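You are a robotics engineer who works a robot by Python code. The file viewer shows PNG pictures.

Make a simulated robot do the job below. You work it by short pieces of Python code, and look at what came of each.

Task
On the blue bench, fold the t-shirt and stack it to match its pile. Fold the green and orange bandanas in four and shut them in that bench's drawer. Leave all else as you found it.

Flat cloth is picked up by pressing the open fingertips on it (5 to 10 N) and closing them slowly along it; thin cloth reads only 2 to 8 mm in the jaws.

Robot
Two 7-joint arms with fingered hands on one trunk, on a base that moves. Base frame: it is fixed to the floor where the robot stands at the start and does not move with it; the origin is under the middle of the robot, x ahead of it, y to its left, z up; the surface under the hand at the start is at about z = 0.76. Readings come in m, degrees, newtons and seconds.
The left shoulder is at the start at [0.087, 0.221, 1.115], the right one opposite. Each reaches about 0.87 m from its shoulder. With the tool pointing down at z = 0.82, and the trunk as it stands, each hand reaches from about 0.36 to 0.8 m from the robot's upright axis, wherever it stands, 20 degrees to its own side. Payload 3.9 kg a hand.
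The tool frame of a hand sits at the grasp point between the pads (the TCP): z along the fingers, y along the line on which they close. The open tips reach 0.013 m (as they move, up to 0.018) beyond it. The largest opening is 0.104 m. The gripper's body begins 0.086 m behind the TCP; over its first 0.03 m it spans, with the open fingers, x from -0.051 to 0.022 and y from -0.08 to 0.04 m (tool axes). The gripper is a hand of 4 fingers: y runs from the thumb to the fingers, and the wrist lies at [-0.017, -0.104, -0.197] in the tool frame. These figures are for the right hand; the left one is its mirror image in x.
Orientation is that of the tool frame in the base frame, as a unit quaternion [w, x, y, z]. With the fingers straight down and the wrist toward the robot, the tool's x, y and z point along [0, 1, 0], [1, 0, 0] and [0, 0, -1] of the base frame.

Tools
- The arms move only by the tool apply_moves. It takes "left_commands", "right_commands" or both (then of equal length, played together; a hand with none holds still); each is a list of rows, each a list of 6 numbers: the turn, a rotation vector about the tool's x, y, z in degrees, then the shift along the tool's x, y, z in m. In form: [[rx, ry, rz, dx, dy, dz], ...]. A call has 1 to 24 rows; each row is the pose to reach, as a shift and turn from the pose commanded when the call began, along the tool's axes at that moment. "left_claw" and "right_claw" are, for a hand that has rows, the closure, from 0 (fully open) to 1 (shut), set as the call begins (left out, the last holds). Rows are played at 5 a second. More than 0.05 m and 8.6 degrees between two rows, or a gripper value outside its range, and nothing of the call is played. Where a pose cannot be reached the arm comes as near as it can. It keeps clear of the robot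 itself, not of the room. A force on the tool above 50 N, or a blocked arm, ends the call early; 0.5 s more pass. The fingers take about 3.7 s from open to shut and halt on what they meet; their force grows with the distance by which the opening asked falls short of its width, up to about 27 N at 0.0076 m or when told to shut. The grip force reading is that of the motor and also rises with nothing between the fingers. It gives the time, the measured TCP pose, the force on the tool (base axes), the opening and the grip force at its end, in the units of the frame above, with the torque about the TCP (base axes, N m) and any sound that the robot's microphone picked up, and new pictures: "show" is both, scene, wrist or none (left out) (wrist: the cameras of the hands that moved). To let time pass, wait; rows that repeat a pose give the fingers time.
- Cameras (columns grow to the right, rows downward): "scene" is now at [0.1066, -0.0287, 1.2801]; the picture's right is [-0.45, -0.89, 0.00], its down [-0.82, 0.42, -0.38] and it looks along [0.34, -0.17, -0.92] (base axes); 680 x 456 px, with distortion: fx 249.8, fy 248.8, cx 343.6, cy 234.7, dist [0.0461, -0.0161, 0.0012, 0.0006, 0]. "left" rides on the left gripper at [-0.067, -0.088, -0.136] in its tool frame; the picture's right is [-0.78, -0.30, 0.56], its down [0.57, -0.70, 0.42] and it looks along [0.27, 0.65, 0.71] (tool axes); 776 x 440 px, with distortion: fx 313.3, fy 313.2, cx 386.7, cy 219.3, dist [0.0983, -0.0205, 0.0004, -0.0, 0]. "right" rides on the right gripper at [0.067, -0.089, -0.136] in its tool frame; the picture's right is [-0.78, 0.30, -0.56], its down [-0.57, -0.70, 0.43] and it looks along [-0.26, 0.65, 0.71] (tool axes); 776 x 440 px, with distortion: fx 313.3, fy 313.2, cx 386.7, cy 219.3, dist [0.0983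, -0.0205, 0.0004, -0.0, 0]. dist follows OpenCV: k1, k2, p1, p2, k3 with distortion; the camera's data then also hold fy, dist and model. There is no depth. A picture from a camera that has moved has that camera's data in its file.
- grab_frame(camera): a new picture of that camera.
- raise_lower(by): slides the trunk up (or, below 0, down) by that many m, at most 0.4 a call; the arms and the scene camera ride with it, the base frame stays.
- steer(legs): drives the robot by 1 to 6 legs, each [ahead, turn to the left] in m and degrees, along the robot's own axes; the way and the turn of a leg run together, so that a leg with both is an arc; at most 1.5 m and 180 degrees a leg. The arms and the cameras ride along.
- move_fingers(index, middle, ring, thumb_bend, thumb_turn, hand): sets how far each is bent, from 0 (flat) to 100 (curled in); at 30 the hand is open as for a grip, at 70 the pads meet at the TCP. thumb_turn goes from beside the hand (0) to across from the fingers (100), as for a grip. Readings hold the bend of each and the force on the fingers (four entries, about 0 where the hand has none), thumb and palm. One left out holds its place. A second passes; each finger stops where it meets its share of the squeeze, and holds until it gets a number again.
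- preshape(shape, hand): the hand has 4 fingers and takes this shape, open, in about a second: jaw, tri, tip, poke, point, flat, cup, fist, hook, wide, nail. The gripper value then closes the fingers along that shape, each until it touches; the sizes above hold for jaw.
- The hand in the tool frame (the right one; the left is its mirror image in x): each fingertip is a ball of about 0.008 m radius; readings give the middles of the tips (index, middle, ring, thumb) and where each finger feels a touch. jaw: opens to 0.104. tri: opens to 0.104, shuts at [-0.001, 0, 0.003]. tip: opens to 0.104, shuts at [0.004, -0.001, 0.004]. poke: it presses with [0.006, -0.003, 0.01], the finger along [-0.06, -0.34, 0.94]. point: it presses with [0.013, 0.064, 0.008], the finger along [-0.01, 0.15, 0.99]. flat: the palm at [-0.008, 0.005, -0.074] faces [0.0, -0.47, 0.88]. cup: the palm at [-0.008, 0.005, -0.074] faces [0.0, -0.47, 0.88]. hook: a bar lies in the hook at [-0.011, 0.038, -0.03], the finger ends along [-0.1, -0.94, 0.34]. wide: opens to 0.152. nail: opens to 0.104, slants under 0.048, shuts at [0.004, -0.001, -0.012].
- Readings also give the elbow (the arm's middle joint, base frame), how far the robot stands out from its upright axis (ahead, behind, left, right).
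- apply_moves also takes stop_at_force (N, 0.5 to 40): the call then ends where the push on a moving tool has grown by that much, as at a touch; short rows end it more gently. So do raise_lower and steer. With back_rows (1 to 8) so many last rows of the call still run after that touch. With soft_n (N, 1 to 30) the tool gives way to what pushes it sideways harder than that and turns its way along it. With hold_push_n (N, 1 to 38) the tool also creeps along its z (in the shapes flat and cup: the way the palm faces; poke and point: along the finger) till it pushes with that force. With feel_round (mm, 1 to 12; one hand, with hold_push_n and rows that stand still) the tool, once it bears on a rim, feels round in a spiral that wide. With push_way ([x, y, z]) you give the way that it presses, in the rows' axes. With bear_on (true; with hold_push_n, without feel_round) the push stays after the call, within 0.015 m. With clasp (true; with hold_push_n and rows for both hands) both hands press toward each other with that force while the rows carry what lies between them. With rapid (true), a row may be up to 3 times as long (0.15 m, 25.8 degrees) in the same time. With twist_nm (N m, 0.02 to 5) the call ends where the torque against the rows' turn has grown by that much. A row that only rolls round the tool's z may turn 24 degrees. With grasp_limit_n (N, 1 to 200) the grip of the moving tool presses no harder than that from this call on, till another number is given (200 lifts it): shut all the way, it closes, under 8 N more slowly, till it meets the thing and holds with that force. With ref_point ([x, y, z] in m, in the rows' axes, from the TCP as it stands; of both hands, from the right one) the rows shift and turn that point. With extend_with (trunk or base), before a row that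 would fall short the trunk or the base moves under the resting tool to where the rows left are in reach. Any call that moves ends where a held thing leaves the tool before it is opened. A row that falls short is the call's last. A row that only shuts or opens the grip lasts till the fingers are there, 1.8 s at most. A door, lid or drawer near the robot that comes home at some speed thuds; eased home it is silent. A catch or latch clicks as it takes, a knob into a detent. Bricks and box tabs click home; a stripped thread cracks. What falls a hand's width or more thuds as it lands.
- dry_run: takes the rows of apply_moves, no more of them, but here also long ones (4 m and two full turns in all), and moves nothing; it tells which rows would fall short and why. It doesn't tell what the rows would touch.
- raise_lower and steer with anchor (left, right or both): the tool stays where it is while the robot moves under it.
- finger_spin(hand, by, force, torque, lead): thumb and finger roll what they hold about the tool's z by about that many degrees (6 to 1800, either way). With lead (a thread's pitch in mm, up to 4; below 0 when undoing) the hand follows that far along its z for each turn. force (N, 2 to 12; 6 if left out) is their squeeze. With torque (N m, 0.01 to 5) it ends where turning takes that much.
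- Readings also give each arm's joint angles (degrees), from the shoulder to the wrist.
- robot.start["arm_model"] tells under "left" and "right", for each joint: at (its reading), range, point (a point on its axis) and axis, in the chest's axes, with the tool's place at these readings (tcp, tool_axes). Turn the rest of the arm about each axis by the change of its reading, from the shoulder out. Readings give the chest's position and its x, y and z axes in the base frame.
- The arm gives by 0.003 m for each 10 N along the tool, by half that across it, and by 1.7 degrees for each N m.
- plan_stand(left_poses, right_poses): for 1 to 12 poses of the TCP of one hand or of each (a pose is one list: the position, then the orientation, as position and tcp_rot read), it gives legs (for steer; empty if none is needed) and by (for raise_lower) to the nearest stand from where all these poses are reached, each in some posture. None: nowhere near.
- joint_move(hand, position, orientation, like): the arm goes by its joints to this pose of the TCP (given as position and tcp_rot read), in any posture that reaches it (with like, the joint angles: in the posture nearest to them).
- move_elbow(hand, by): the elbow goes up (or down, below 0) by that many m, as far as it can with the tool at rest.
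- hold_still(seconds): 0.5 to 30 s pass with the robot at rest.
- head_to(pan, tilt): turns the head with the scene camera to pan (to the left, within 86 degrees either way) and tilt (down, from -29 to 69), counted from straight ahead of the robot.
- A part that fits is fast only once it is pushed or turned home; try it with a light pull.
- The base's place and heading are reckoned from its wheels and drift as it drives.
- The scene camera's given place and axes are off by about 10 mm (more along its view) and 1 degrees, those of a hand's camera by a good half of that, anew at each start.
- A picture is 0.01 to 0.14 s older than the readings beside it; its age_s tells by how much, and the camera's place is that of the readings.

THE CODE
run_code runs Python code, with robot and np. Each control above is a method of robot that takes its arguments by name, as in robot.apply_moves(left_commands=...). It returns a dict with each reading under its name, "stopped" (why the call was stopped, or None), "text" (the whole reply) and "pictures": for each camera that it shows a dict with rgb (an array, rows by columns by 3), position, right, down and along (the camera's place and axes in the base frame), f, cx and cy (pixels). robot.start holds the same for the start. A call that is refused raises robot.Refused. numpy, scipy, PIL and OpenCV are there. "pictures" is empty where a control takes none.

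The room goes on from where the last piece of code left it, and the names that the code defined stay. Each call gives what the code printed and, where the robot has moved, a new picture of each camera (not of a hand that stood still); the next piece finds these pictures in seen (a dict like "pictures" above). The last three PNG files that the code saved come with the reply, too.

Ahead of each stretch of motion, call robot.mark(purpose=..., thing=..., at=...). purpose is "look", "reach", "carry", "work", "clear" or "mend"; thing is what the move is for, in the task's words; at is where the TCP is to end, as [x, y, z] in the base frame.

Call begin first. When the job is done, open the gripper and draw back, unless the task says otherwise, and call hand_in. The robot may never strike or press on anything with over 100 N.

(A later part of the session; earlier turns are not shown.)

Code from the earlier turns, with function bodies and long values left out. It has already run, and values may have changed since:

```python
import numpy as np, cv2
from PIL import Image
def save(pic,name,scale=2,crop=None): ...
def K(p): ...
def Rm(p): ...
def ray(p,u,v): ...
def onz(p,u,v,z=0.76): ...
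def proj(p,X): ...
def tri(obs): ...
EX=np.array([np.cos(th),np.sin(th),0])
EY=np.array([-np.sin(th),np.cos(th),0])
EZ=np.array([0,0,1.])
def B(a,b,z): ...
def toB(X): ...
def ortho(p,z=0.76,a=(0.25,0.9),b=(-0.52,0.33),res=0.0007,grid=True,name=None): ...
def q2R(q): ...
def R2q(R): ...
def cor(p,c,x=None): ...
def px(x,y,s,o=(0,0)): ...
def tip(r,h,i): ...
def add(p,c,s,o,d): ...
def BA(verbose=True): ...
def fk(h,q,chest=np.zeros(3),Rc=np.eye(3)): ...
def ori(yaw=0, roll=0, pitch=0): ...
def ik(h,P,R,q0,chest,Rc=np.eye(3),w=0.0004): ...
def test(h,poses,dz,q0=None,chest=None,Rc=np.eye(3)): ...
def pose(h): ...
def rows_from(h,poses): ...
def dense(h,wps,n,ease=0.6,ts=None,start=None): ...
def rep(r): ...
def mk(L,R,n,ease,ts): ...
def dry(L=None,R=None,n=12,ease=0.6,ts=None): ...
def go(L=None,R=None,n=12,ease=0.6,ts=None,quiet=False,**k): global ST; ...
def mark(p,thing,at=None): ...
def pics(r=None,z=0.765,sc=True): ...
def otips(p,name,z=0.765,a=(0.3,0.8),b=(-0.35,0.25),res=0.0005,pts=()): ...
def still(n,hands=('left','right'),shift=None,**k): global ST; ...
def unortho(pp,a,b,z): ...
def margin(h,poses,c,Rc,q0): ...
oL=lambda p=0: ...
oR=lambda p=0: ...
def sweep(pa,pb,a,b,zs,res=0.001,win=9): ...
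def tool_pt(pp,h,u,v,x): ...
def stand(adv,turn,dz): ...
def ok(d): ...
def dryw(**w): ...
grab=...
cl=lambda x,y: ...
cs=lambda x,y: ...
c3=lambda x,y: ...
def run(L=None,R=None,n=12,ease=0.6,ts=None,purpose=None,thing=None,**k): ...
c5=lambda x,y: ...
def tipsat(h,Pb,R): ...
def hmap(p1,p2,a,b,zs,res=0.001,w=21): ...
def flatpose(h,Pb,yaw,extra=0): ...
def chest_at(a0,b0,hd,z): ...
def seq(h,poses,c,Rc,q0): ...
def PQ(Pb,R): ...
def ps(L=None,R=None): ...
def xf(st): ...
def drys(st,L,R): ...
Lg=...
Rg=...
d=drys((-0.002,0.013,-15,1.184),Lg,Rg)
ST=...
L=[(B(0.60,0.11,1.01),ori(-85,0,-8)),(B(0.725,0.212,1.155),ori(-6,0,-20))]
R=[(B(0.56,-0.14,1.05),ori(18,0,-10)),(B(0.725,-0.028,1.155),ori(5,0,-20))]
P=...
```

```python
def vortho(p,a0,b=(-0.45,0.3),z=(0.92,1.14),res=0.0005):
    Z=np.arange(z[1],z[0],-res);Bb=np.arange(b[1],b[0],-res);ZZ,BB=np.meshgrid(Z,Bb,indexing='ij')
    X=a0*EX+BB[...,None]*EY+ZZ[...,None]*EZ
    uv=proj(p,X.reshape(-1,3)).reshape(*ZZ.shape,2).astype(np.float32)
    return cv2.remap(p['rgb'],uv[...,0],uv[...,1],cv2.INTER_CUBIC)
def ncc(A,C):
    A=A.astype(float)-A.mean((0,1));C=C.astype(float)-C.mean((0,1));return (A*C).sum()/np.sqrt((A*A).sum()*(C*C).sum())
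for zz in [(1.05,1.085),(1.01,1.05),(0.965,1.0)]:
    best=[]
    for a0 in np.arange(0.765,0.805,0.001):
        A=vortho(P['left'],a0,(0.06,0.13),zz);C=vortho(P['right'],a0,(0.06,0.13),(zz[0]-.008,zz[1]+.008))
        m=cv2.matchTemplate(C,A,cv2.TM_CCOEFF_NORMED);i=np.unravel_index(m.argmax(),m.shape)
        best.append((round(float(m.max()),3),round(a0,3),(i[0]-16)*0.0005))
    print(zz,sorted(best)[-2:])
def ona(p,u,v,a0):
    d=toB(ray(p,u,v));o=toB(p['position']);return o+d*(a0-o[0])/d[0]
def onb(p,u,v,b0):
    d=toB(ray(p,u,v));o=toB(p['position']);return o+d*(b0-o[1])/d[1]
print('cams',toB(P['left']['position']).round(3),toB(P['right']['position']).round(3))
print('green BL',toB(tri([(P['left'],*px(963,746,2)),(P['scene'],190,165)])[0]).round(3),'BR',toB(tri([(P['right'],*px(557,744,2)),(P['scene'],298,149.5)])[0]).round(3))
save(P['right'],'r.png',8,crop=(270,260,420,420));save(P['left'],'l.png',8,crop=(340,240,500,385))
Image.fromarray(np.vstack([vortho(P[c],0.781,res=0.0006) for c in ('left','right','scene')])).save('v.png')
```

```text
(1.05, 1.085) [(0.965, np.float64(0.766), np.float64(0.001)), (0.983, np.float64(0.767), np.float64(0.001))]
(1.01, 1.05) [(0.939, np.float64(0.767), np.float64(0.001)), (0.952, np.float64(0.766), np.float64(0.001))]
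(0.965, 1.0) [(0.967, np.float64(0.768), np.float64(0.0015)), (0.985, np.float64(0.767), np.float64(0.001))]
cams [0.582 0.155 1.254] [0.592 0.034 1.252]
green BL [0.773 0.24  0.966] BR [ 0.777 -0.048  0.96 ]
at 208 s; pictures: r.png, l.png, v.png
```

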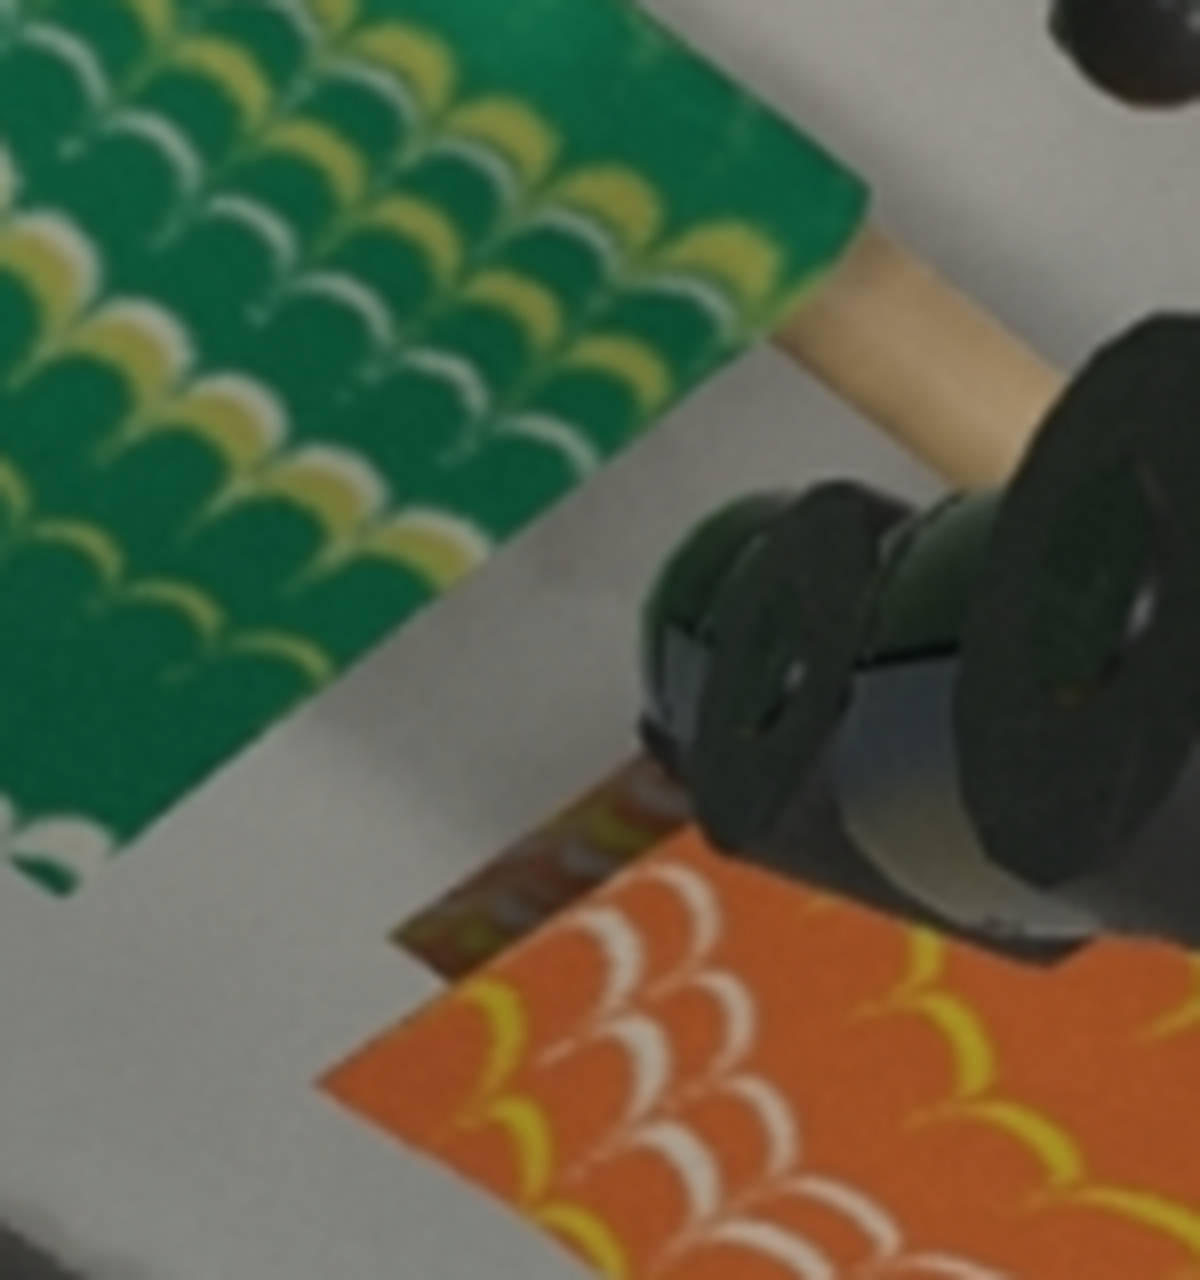

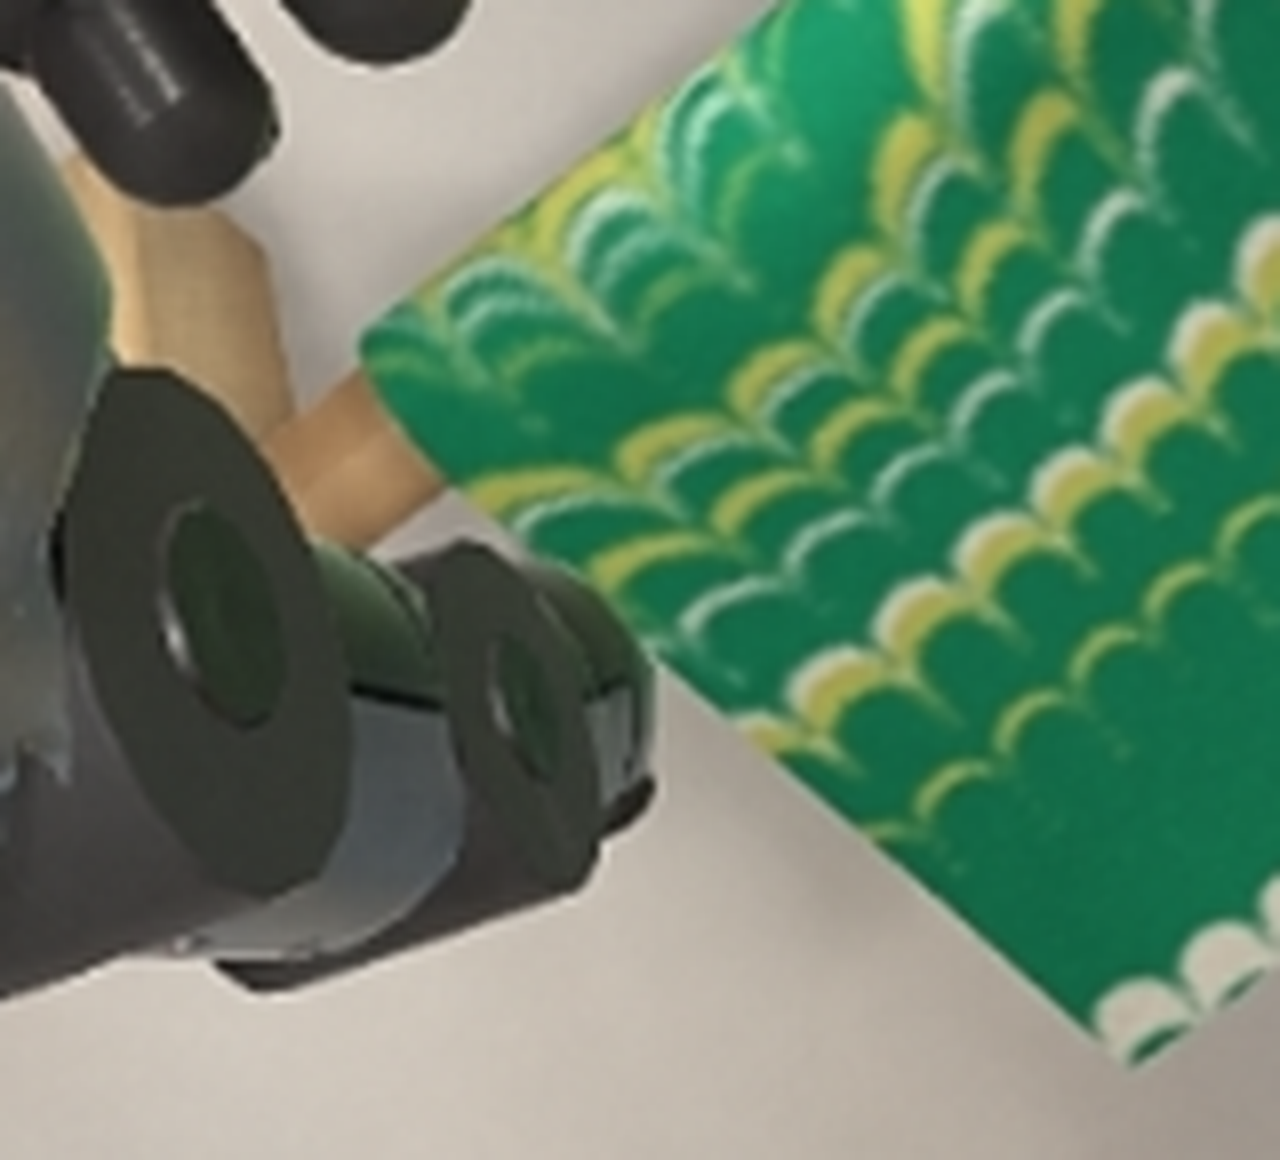

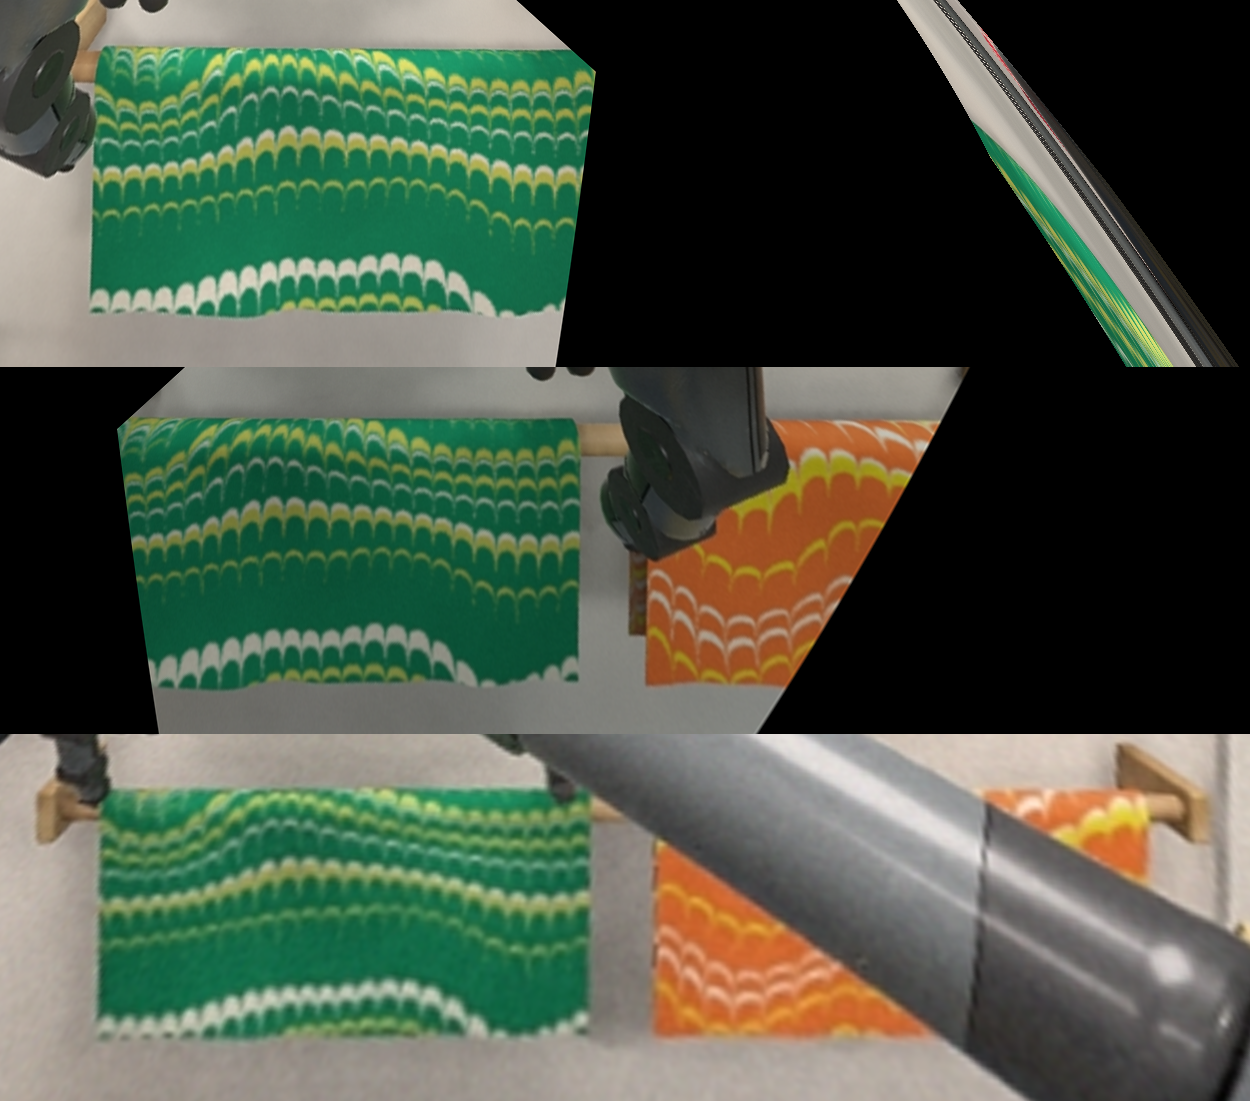

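```python
P0=P
for a0 in (0.767,0.775,0.782):
    F=ona(P['right'],*px(317,1083,8,(270,260)),a0);Bk=onb(P['right'],*px(390,938,8,(270,260)),F[1]);Bk2=ona(P['right'],*px(390,938,8,(270,260)),a0+0.018)
    print(a0,'orange front',F.round(3),'back',Bk.round(3),Bk2.round(3))
L=[(B(0.768,0.216,1.152),ori(-3,0,-16))]
R=[(B(0.768,-0.024,1.152),ori(3,0,-16))]
if run(L=L,R=R,n=6,purpose='reach',thing='green bandana',show='both'):
    P=pics();save(P['left'],'l.png',2);save(P['right'],'r.png',2)
    for h,bb in (('left',(0.10,0.19)),('right',(0.0,0.09))):
        for zz in [(1.05,1.085),(1.01,1.05),(0.975,1.01)]:
            best=[]
            for a0 in np.arange(0.755,0.80,0.0005):
                best.append((round(ncc(vortho(P0[h],a0,bb,zz),vortho(P[h],a0,bb,zz)),3),round(float(a0),4)))
            print(h,zz,max(best))
```

```text
0.767 orange front [ 0.767 -0.078  0.972] back [ 0.783 -0.078  0.977] [ 0.785 -0.08   0.974]
0.775 orange front [ 0.775 -0.084  0.959] back [ 0.792 -0.084  0.964] [ 0.793 -0.084  0.962]
0.782 orange front [ 0.782 -0.088  0.948] back [ 0.799 -0.088  0.953] [ 0.8   -0.089  0.952]
stopped: None t 209.4
  left P [0.769  0.2158 1.1516] z [ 0.27 -0.   -0.96] y [ 0.96 -0.06  0.27] F [0.3 0.6 0.5] gap 0.0389 grip 0.0 ff [0.0, 0.0, 0.1, 0.1, 0.1, 0.0] 
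      q [56.1, 83.0, -41.8, 99.8, 56.7, -62.1, 48.7] elb [0.33 0.42 1.21]
  right P [ 0.7672 -0.0239  1.1519] z [ 0.28 -0.   -0.96] y [0.96 0.06 0.28] F [0.6 0.2 0.5] gap 0.0395 grip 0.0 ff [0.0, 0.0, 0.0, 0.1, 0.1, 0.1] 
      q [92.0, 3.0, -49.9, 45.0, 37.6, -62.8, 41.6] elb [ 0.32 -0.2   1.2 ]
  extra {"left joints allow a turn about the tool's z of": [100.0, -130.0], "right joints allow a turn about the tool's z of": [20.0, -30.0]}
  base [-0.0012, 0.0159, -27.3] chest [-0.0, 0.0131, 1.1838]
left (1.05, 1.085) (np.float64(0.956), 0.785)
left (1.01, 1.05) (np.float64(0.963), 0.784)
left (0.975, 1.01) (np.float64(0.984), 0.7835)
right (1.05, 1.085) (np.float64(0.95), 0.7825)
right (1.01, 1.05) (np.float64(0.967), 0.7815)
right (0.975, 1.01) (np.float64(0.984), 0.781)
at 209 s; pictures: scene, right, left, l.png, r.png
```

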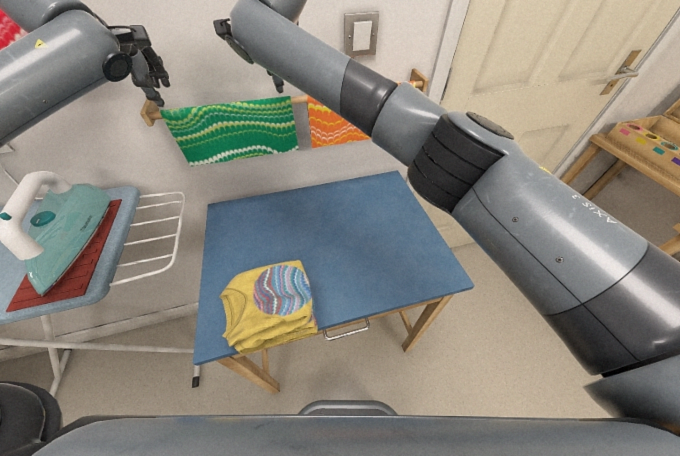

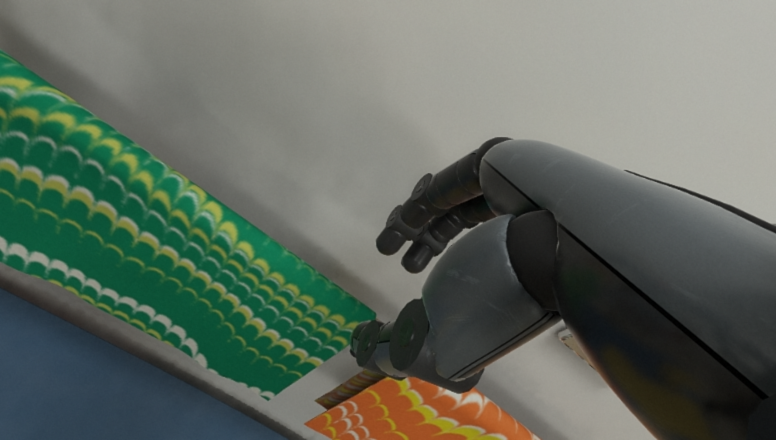

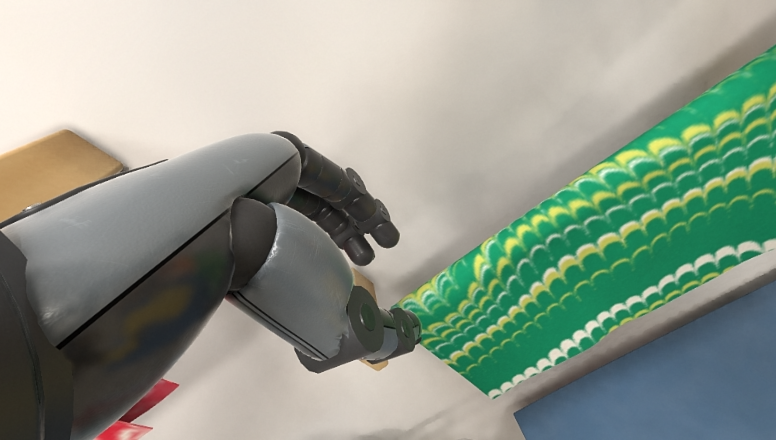

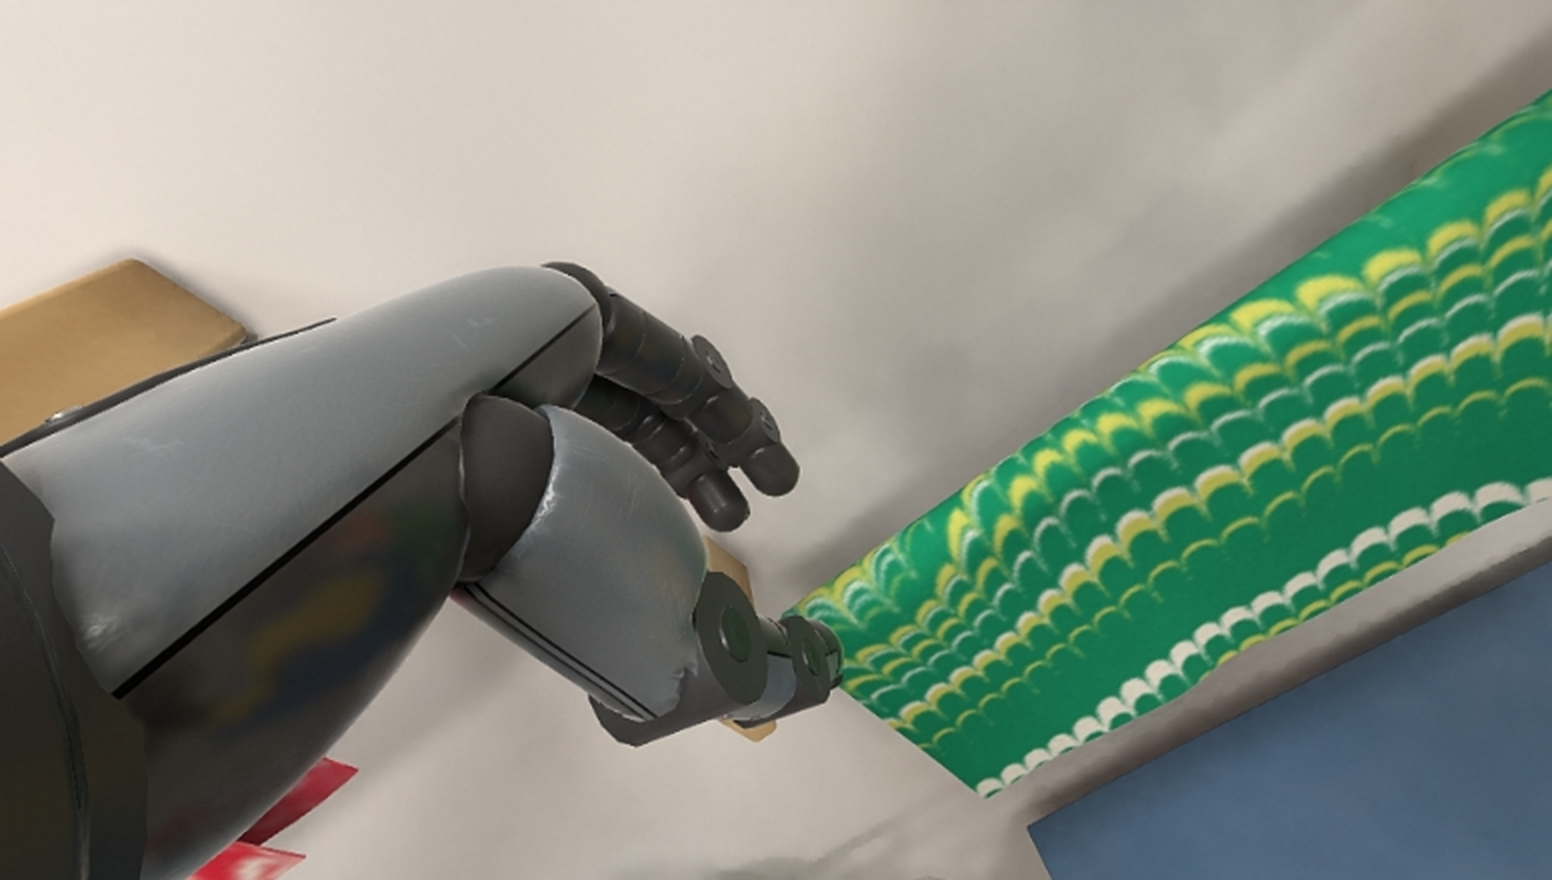

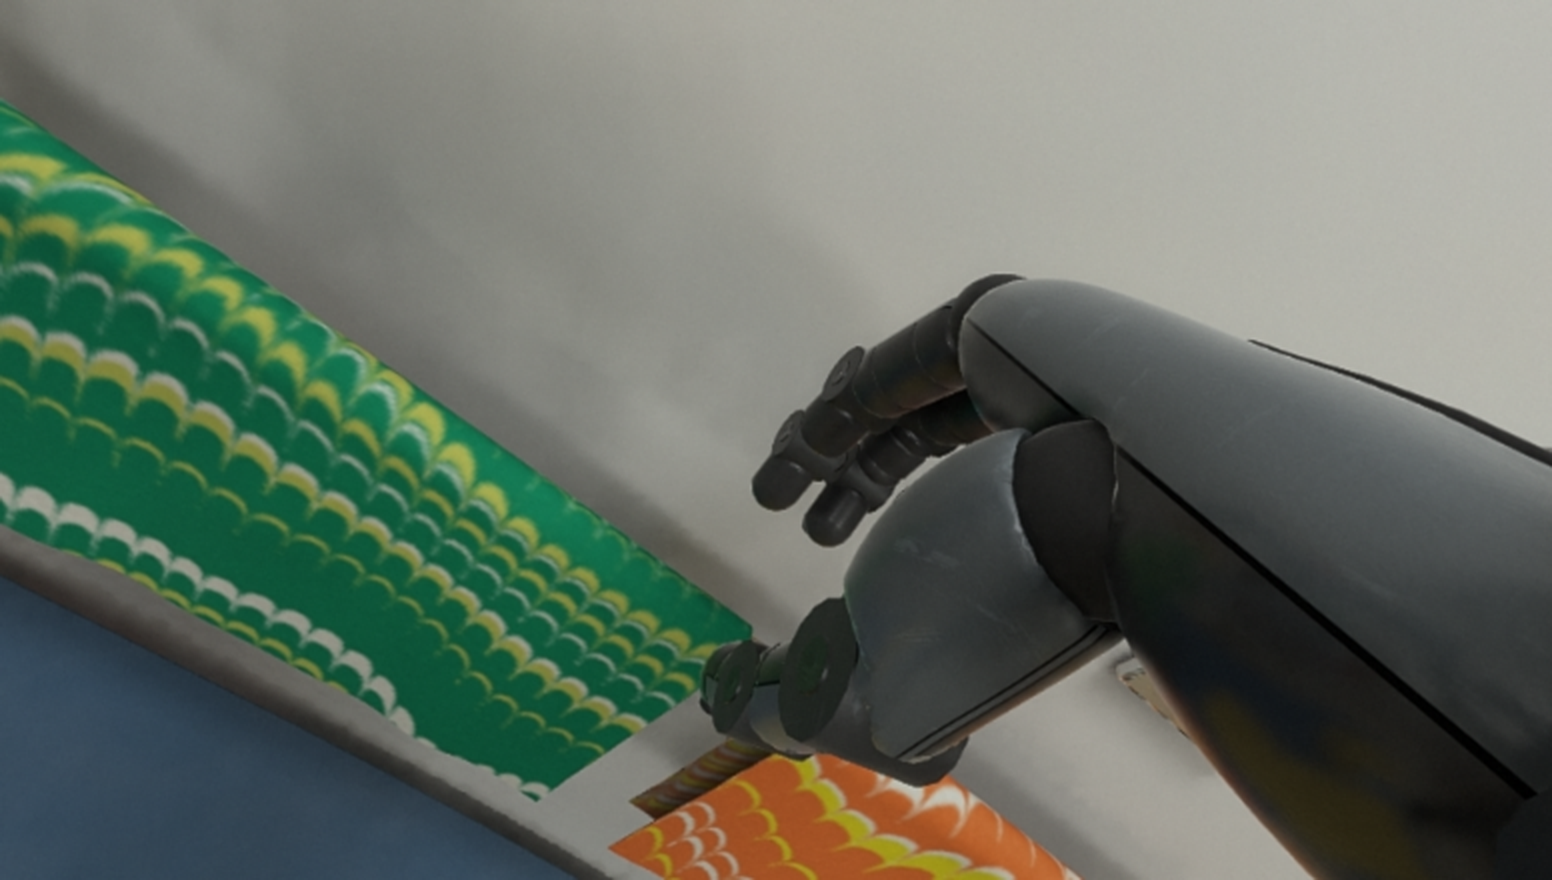

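```python
def crest_z(p,a0,bb,col='g'):
    im=vortho(p,a0,bb,(1.07,1.13),0.0002).astype(float)
    m=(im[...,1]-im[...,2] if col=='o' else im[...,1]-np.minimum(im[...,0],im[...,2]))
    if col=='o': m=im[...,0]-im[...,2]
    prof=np.median(m,axis=1);th=(prof[:20].mean()+np.median(prof[-100:]))/2
    i=np.argmax(prof>th);return 1.13-i*0.0002
RAIL={}
for h,bb,af in (('left',(0.17,0.22),0.785),('right',(-0.03,0.02),0.7822)):
    for p in (P0[h],P[h]):
        ac=af+0.0105;zt=crest_z(p,ac,bb);c=toB(p['position']);sl=(c[2]-zt)/(ac-c[0])
        zc=zt-0.0105*np.hypot(1,sl);print(h,round(ac,4),round(zc,4),round(sl,2))
    RAIL[h]=(ac,zc)
print('edge L',ona(P0['left'],*px(445,487,8,(340,240)),0.785).round(4),ona(P0['left'],*px(1130,1070,8,(340,240)),0.7835).round(4))
print('edge R',ona(P0['right'],*px(770,338,8,(270,260)),0.7822).round(4),ona(P0['right'],*px(68,897,8,(270,260)),0.781).round(4))
def tipview(p,h,name,crop,s=8,extra=()):
    im=np.array(Image.fromarray(p['rgb'][crop[1]:crop[3],crop[0]:crop[2]]).resize(((crop[2]-crop[0])*s,(crop[3]-crop[1])*s),Image.LANCZOS))
    for i in range(4):
        X=tip(ST,h,i);u,v=proj(p,X)[0];r=0.008*p['f']/((X-p['position'])@p['along'])
        cv2.circle(im,(int((u-crop[0]+.5)*s),int((v-crop[1]+.5)*s)),int(r*s),(255,0,0),1)
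    for X in extra:
        u,v=proj(p,X)[0];cv2.drawMarker(im,(int((u-crop[0]+.5)*s),int((v-crop[1]+.5)*s)),(0,255,255),0,14,1)
    Image.fromarray(im).save(name)
tipview(P['left'],'left','l.png',(320,200,460,370),6);tipview(P['right'],'right','r.png',(320,200,460,380),6)
for pt in (-16,-20,-24):
    print(pt);dry(L=[(B(0.7955,0.222,1.090),ori(0,0,pt))],R=[(B(0.7927,-0.030,1.090),ori(0,0,pt))],n=6)
```

```text
left 0.7955 1.0883 0.72
left 0.7955 1.0884 1.0
right 0.7927 1.0868 0.76
right 0.7927 1.086 1.05
edge L [0.785  0.2459 1.0877] [0.7835 0.2477 0.9488]
edge R [ 0.7822 -0.0492  1.086 ] [ 0.781  -0.0471  0.9525]
-16
every row is in reach
left fingertips at the last pose, as now bent (base frame): [[0.849, 0.041, 1.094], [0.853, 0.061, 1.094], [0.857, 0.081, 1.097], [0.798, 0.061, 1.08]]
right fingertips at the last pose, as now bent (base frame): [[0.799, -0.189, 1.093], [0.795, -0.209, 1.093], [0.79, -0.229, 1.096], [0.744, -0.186, 1.079]]
-20
every row is in reach
left fingertips at the last pose, as now bent (base frame): [[0.849, 0.041, 1.096], [0.853, 0.061, 1.096], [0.856, 0.082, 1.099], [0.799, 0.061, 1.078]]
right fingertips at the last pose, as now bent (base frame): [[0.798, -0.189, 1.095], [0.795, -0.209, 1.095], [0.79, -0.229, 1.098], [0.745, -0.187, 1.077]]
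-24
every row is in reach
left fingertips at the last pose, as now bent (base frame): [[0.848, 0.041, 1.098], [0.852, 0.061, 1.098], [0.855, 0.082, 1.101], [0.8, 0.06, 1.076]]
right fingertips at the last pose, as now bent (base frame): [[0.798, -0.189, 1.097], [0.795, -0.208, 1.097], [0.789, -0.229, 1.1], [0.745, -0.187, 1.075]]
at 209 s; pictures: scene, l.png, r.png
```

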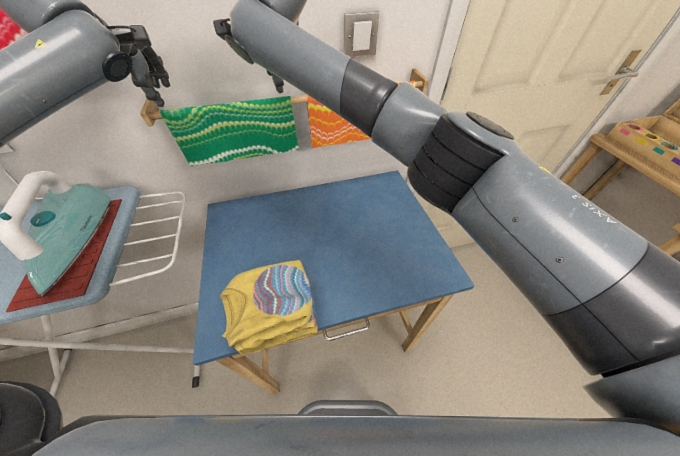

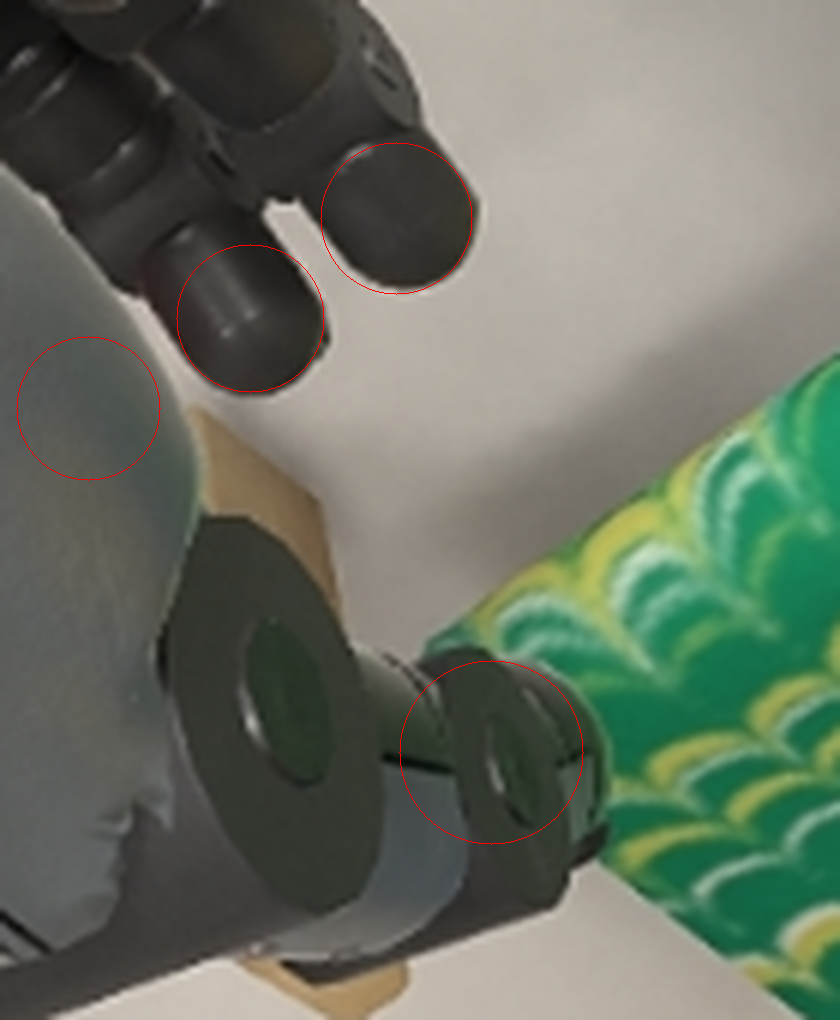

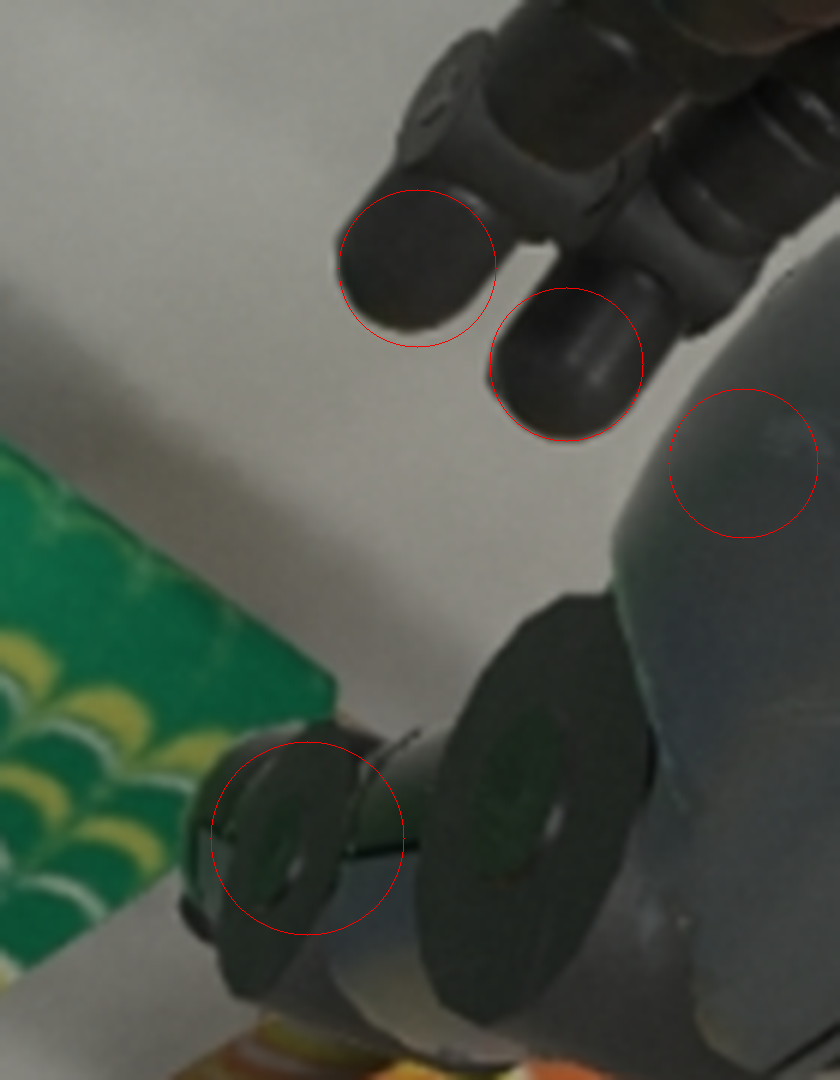

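```python
print('bracket',ona(P0['left'],*px(265,440,8,(340,240)),0.797).round(4))
print('bracket top', toB(tri([(P0['left'],*px(205,210,8,(340,240))),(P['left'],*px(197,410,6,(320,200)))])[0]).round(3))
def railpose(h,b,up,pt=-14,yaw=0):
    R=ori(yaw,0,pt);return B(RAIL[h][0],b,RAIL[h][1])-R[:,2]*up,R
bl,br=0.219,-0.025
L=[railpose('left',bl,0.042),railpose('left',bl,0.0015)]
R=[railpose('right',br,0.042),railpose('right',br,0.0015)]
if run(L=L,R=R,n=9,purpose='reach',thing='green bandana',stop_at_force=6,show='both'):
    P=pics();tipview(P['left'],'left','l.png',(300,180,500,380),5);tipview(P['right'],'right','r.png',(280,180,480,380),5)
```

```text
bracket [0.797  0.2603 1.0984]
bracket top [0.941 0.308 1.046]
stopped: None t 212.8
  left P [0.7951 0.2199 1.0903] z [ 0.25  0.   -0.97] y [0.97 0.   0.25] F [-0.1  0.3  0.3] gap 0.0389 grip 0.0 ff [0.0, 0.1, 0.1, 0.0, 0.1, 0.0] 
      q [53.3, 77.1, -45.5, 93.8, 50.1, -58.7, 52.6] elb [0.35 0.41 1.19]
  right P [ 0.7929 -0.0258  1.087 ] z [ 0.24 -0.   -0.97] y [ 0.97 -0.    0.24] F [ 0.6 -0.1  0.4] gap 0.0395 grip 0.1 ff [0.1, 0.0, 0.1, 0.0, 0.0, 0.0] 
      q [104.4, -4.5, -97.0, 22.7, 84.7, -43.9, 45.8] elb [ 0.31 -0.14  1.23]
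  extra {"left joints allow a turn about the tool's z of": [90.0, -70.0], "right joints allow a turn about the tool's z of": [0.0, -10.0]}
  base [-0.0012, 0.0159, -27.3] chest [0.0003, 0.013, 1.1898]
at 213 s; pictures: scene, right, left, l.png, r.png
```

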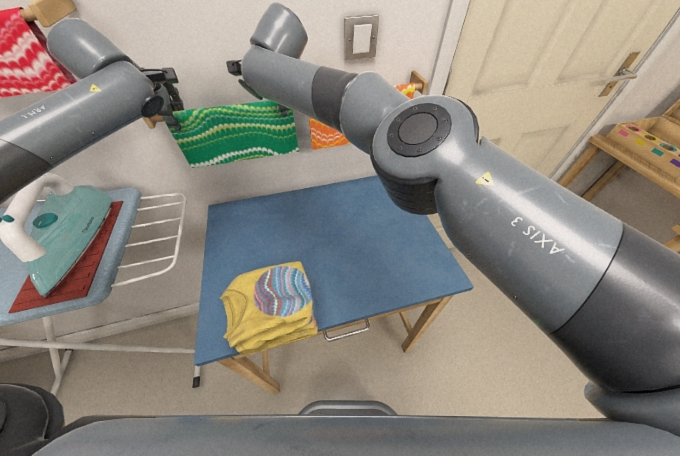

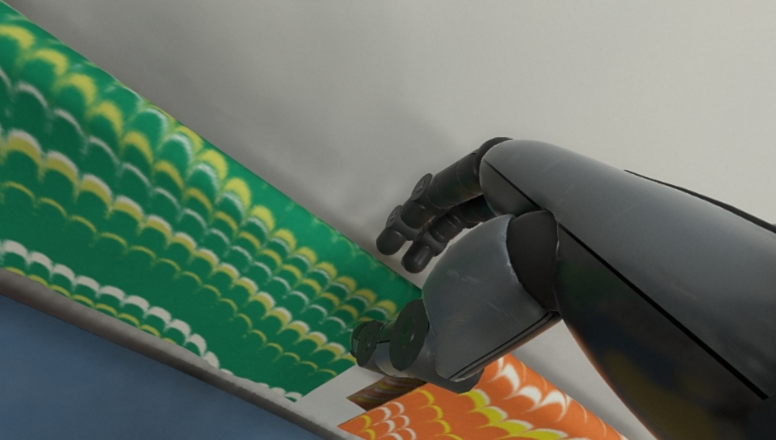

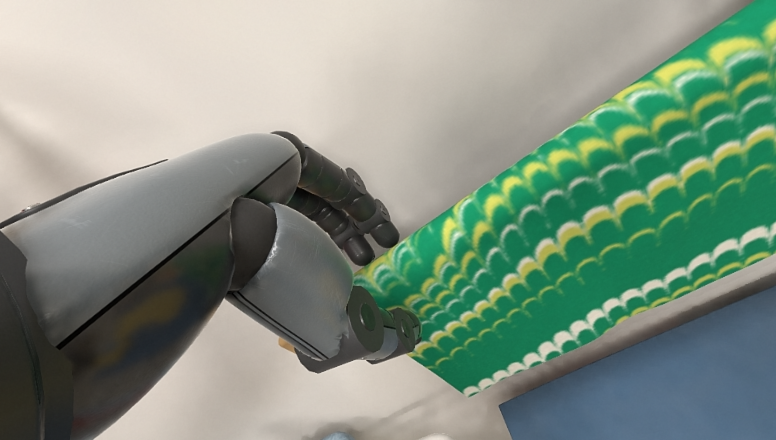

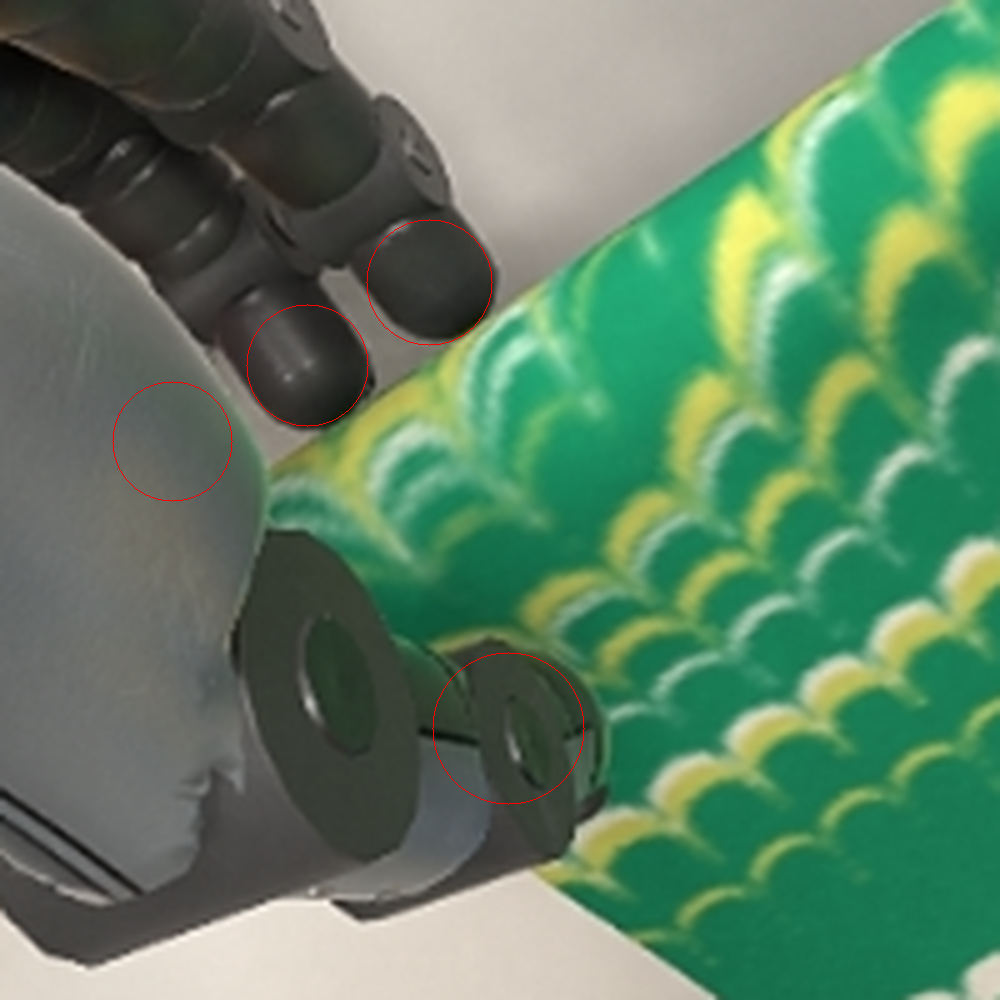

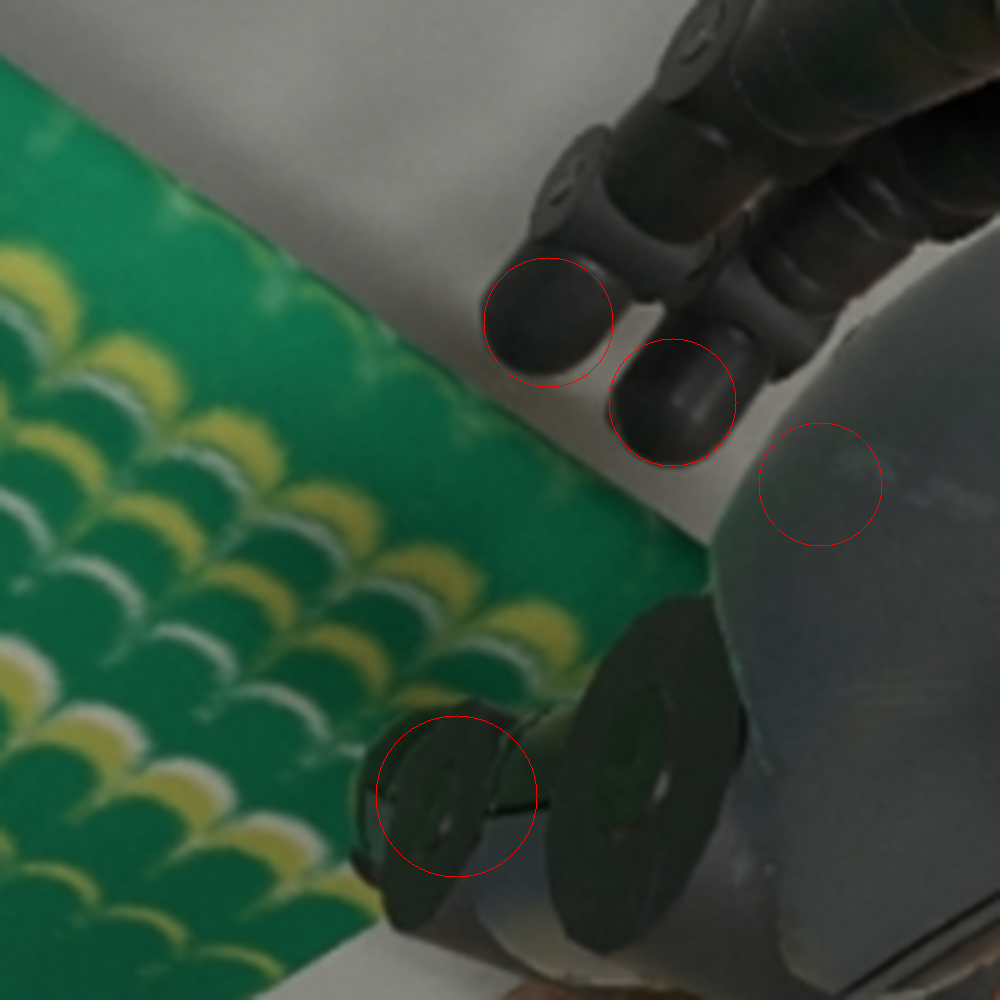

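```python
P1=P
for h,bb in (('left',(0.17,0.21)),('right',(-0.015,0.02))):
    p=P[h];ac=RAIL[h][0];zt=crest_z(p,ac,bb);c=toB(p['position']);sl=(c[2]-zt)/(ac-c[0]);print(h,'zc',round(zt-0.0105*np.hypot(1,sl),4),round(sl,2),c.round(3))
    bb2=(0.12,0.19) if h=='left' else (0.0,0.07)
    best=[]
    for a0 in np.arange(0.765,0.80,0.0005):
        A=vortho(P[h],a0,bb2,(1.045,1.08));C=vortho(P0[h],a0,(bb2[0]-.004,bb2[1]+.004),(1.045,1.08))
        best.append((round(float(cv2.matchTemplate(C,A,cv2.TM_CCOEFF_NORMED).max()),3),round(float(a0),4)))
    print(max(best))
    print(np.round([toB(tip(ST,h,i)) for i in range(4)],4))
```

```text
left zc 1.091 0.8 [0.67  0.152 1.205]
(0.908, 0.795)
[[0.8225 0.2108 1.0938]
 [0.8231 0.2309 1.0939]
 [0.8234 0.252  1.0965]
 [0.7687 0.2206 1.081 ]]
right zc 1.083 0.88 [0.677 0.043 1.199]
(0.952, 0.7725)
[[ 0.8202 -0.0175  1.0885]
 [ 0.8209 -0.0368  1.0893]
 [ 0.8205 -0.0585  1.0928]
 [ 0.7651 -0.0257  1.0777]]
at 213 s; pictures: none, as the robot has not moved
```

```python
mark('work','green bandana',pose('left')[0])
still(6,shift={'left':B(0.001,-0.004,0.001),'right':B(-0.002,0,-0.002)},_m=2,left_claw=1.0,right_claw=1.0,grasp_limit_n=9,show='both')
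P=pics();tipview(P['left'],'left','l.png',(300,180,500,380),5);tipview(P['right'],'right','r.png',(280,180,480,380),5)
for h in ('left','right'): print(np.round([toB(tip(ST,h,i)) for i in range(4)],4))
print(ST['text'])
```

```text
stopped: None t 214.5
  left P [0.7987 0.2156 1.0913] z [ 0.25  0.   -0.97] y [0.97 0.   0.25] F [5.9 1.2 2.6] gap 0.0053 grip 6.6 ff [0.0, 0.2, 0.2, 0.0, 0.1, 0.1] 
      q [53.9, 76.2, -45.5, 93.1, 49.8, -59.2, 52.3] elb [0.35 0.4  1.19]
  right P [ 0.7932 -0.0257  1.0866] z [ 0.24 -0.   -0.97] y [ 0.97 -0.    0.24] F [3.5 0.7 4. ] gap 0.0101 grip 9.2 ff [0.1, 0.0, 0.0, 0.0, 0.0, 0.0] 
      q [104.1, -2.3, -95.8, 26.8, 81.3, -44.2, 48.6] elb [ 0.31 -0.16  1.24]
  extra {'left_mean force': [2.8, 0.34, 1.79], 'left_touch': [None, None, [0.0301, 0.0054, 0.0001], None], 'right_mean force': [3.63, -0.2, 2.54], "left joints allow a turn about the tool's z of": [90.0, -60.0], "right joints allow a turn about the tool's z of": [0.0, -10.0]}
  base [-0.0011, 0.0158, -27.3] chest [0.0016, 0.0129, 1.1897]
[[0.8112 0.2077 1.089 ]
 [0.8104 0.2266 1.0881]
 [0.8111 0.245  1.0931]
 [0.7812 0.2157 1.0825]]
[[ 0.8085 -0.0178  1.0858]
 [ 0.8105 -0.0368  1.0851]
 [ 0.8089 -0.0569  1.0906]
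 [ 0.7775 -0.0255  1.0787]]
t: 214.5
left_position: [0.8259, 0.0477, 1.0913]
left_tcp_rot: [0.097, 0.77, 0.626, 0.079]
left_wrist_force: [6.0, 0.0, 2.6]
left_mean force: [2.8, 0.34, 1.79]
left_wrist_torque: [-0.07, 0.09, -0.15]
left_finger_gap: 0.0053
left_gripper_force: 6.6
left_shape: jaw
left_bend: [65.0, 66.0, 67.0, 66.0, 100.0]
left_finger forces: [0.0, 0.2, 0.2, 0.0, 0.1, 0.1]
left_fingertips: [[-0.0079, 0.0116, 0.0053], [0.011, 0.0106, 0.006], [0.0294, 0.0125, 0.0013], [0.0001, -0.0191, 0.0042]]
left_touch: [-, -, [0.0301, 0.0054, 0.0001], -]
left_joint angles: [53.9, 76.2, -45.5, 93.1, 49.8, -59.2, 52.3]
left_elbow: [0.4231, 0.3242, 1.1899]
right_position: [0.7712, -0.1874, 1.0866]
right_tcp_rot: [0.095, 0.772, 0.624, 0.075]
right_wrist_force: [3.6, 0.0, 4.0]
right_mean force: [3.63, -0.2, 2.54]
right_wrist_torque: [-0.03, 0.06, -0.02]
right_finger_gap: 0.0101
right_gripper_force: 9.2
right_shape: jaw
right_bend: [62.0, 62.0, 64.0, 65.0, 100.0]
right_finger forces: [0.1, 0.0, 0.0, 0.0, 0.0, 0.0]
right_fingertips: [[0.008, 0.0146, 0.0044], [-0.011, 0.0165, 0.0057], [-0.0311, 0.0163, 0.0], [0.0002, -0.0172, 0.0039]]
right_joint angles: [104.1, -2.3, -95.8, 26.8, 81.3, -44.2, 48.6]
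right_elbow: [0.2709, -0.215, 1.236]
left joints allow a turn about the tool's z of: [90.0, -60.0]
right joints allow a turn about the tool's z of: [0.0, -10.0]
trunk travel left (down, up): [-0.642, 0.298]
robot x, y, heading: [-0.0011, 0.0158, -27.3]
stands out: [0.83, 0.24, 0.54, 0.3]
chest position: [0.0016, 0.0129, 1.1897]
chest axes: [[0.8891, -0.4577, -0.0013], [0.4577, 0.8891, -0.0007], [0.0015, 0.0, 1.0]]
head pan, tilt: [-0.1, 52.0]
at 215 s; pictures: scene, right, left, l.png, r.png
```

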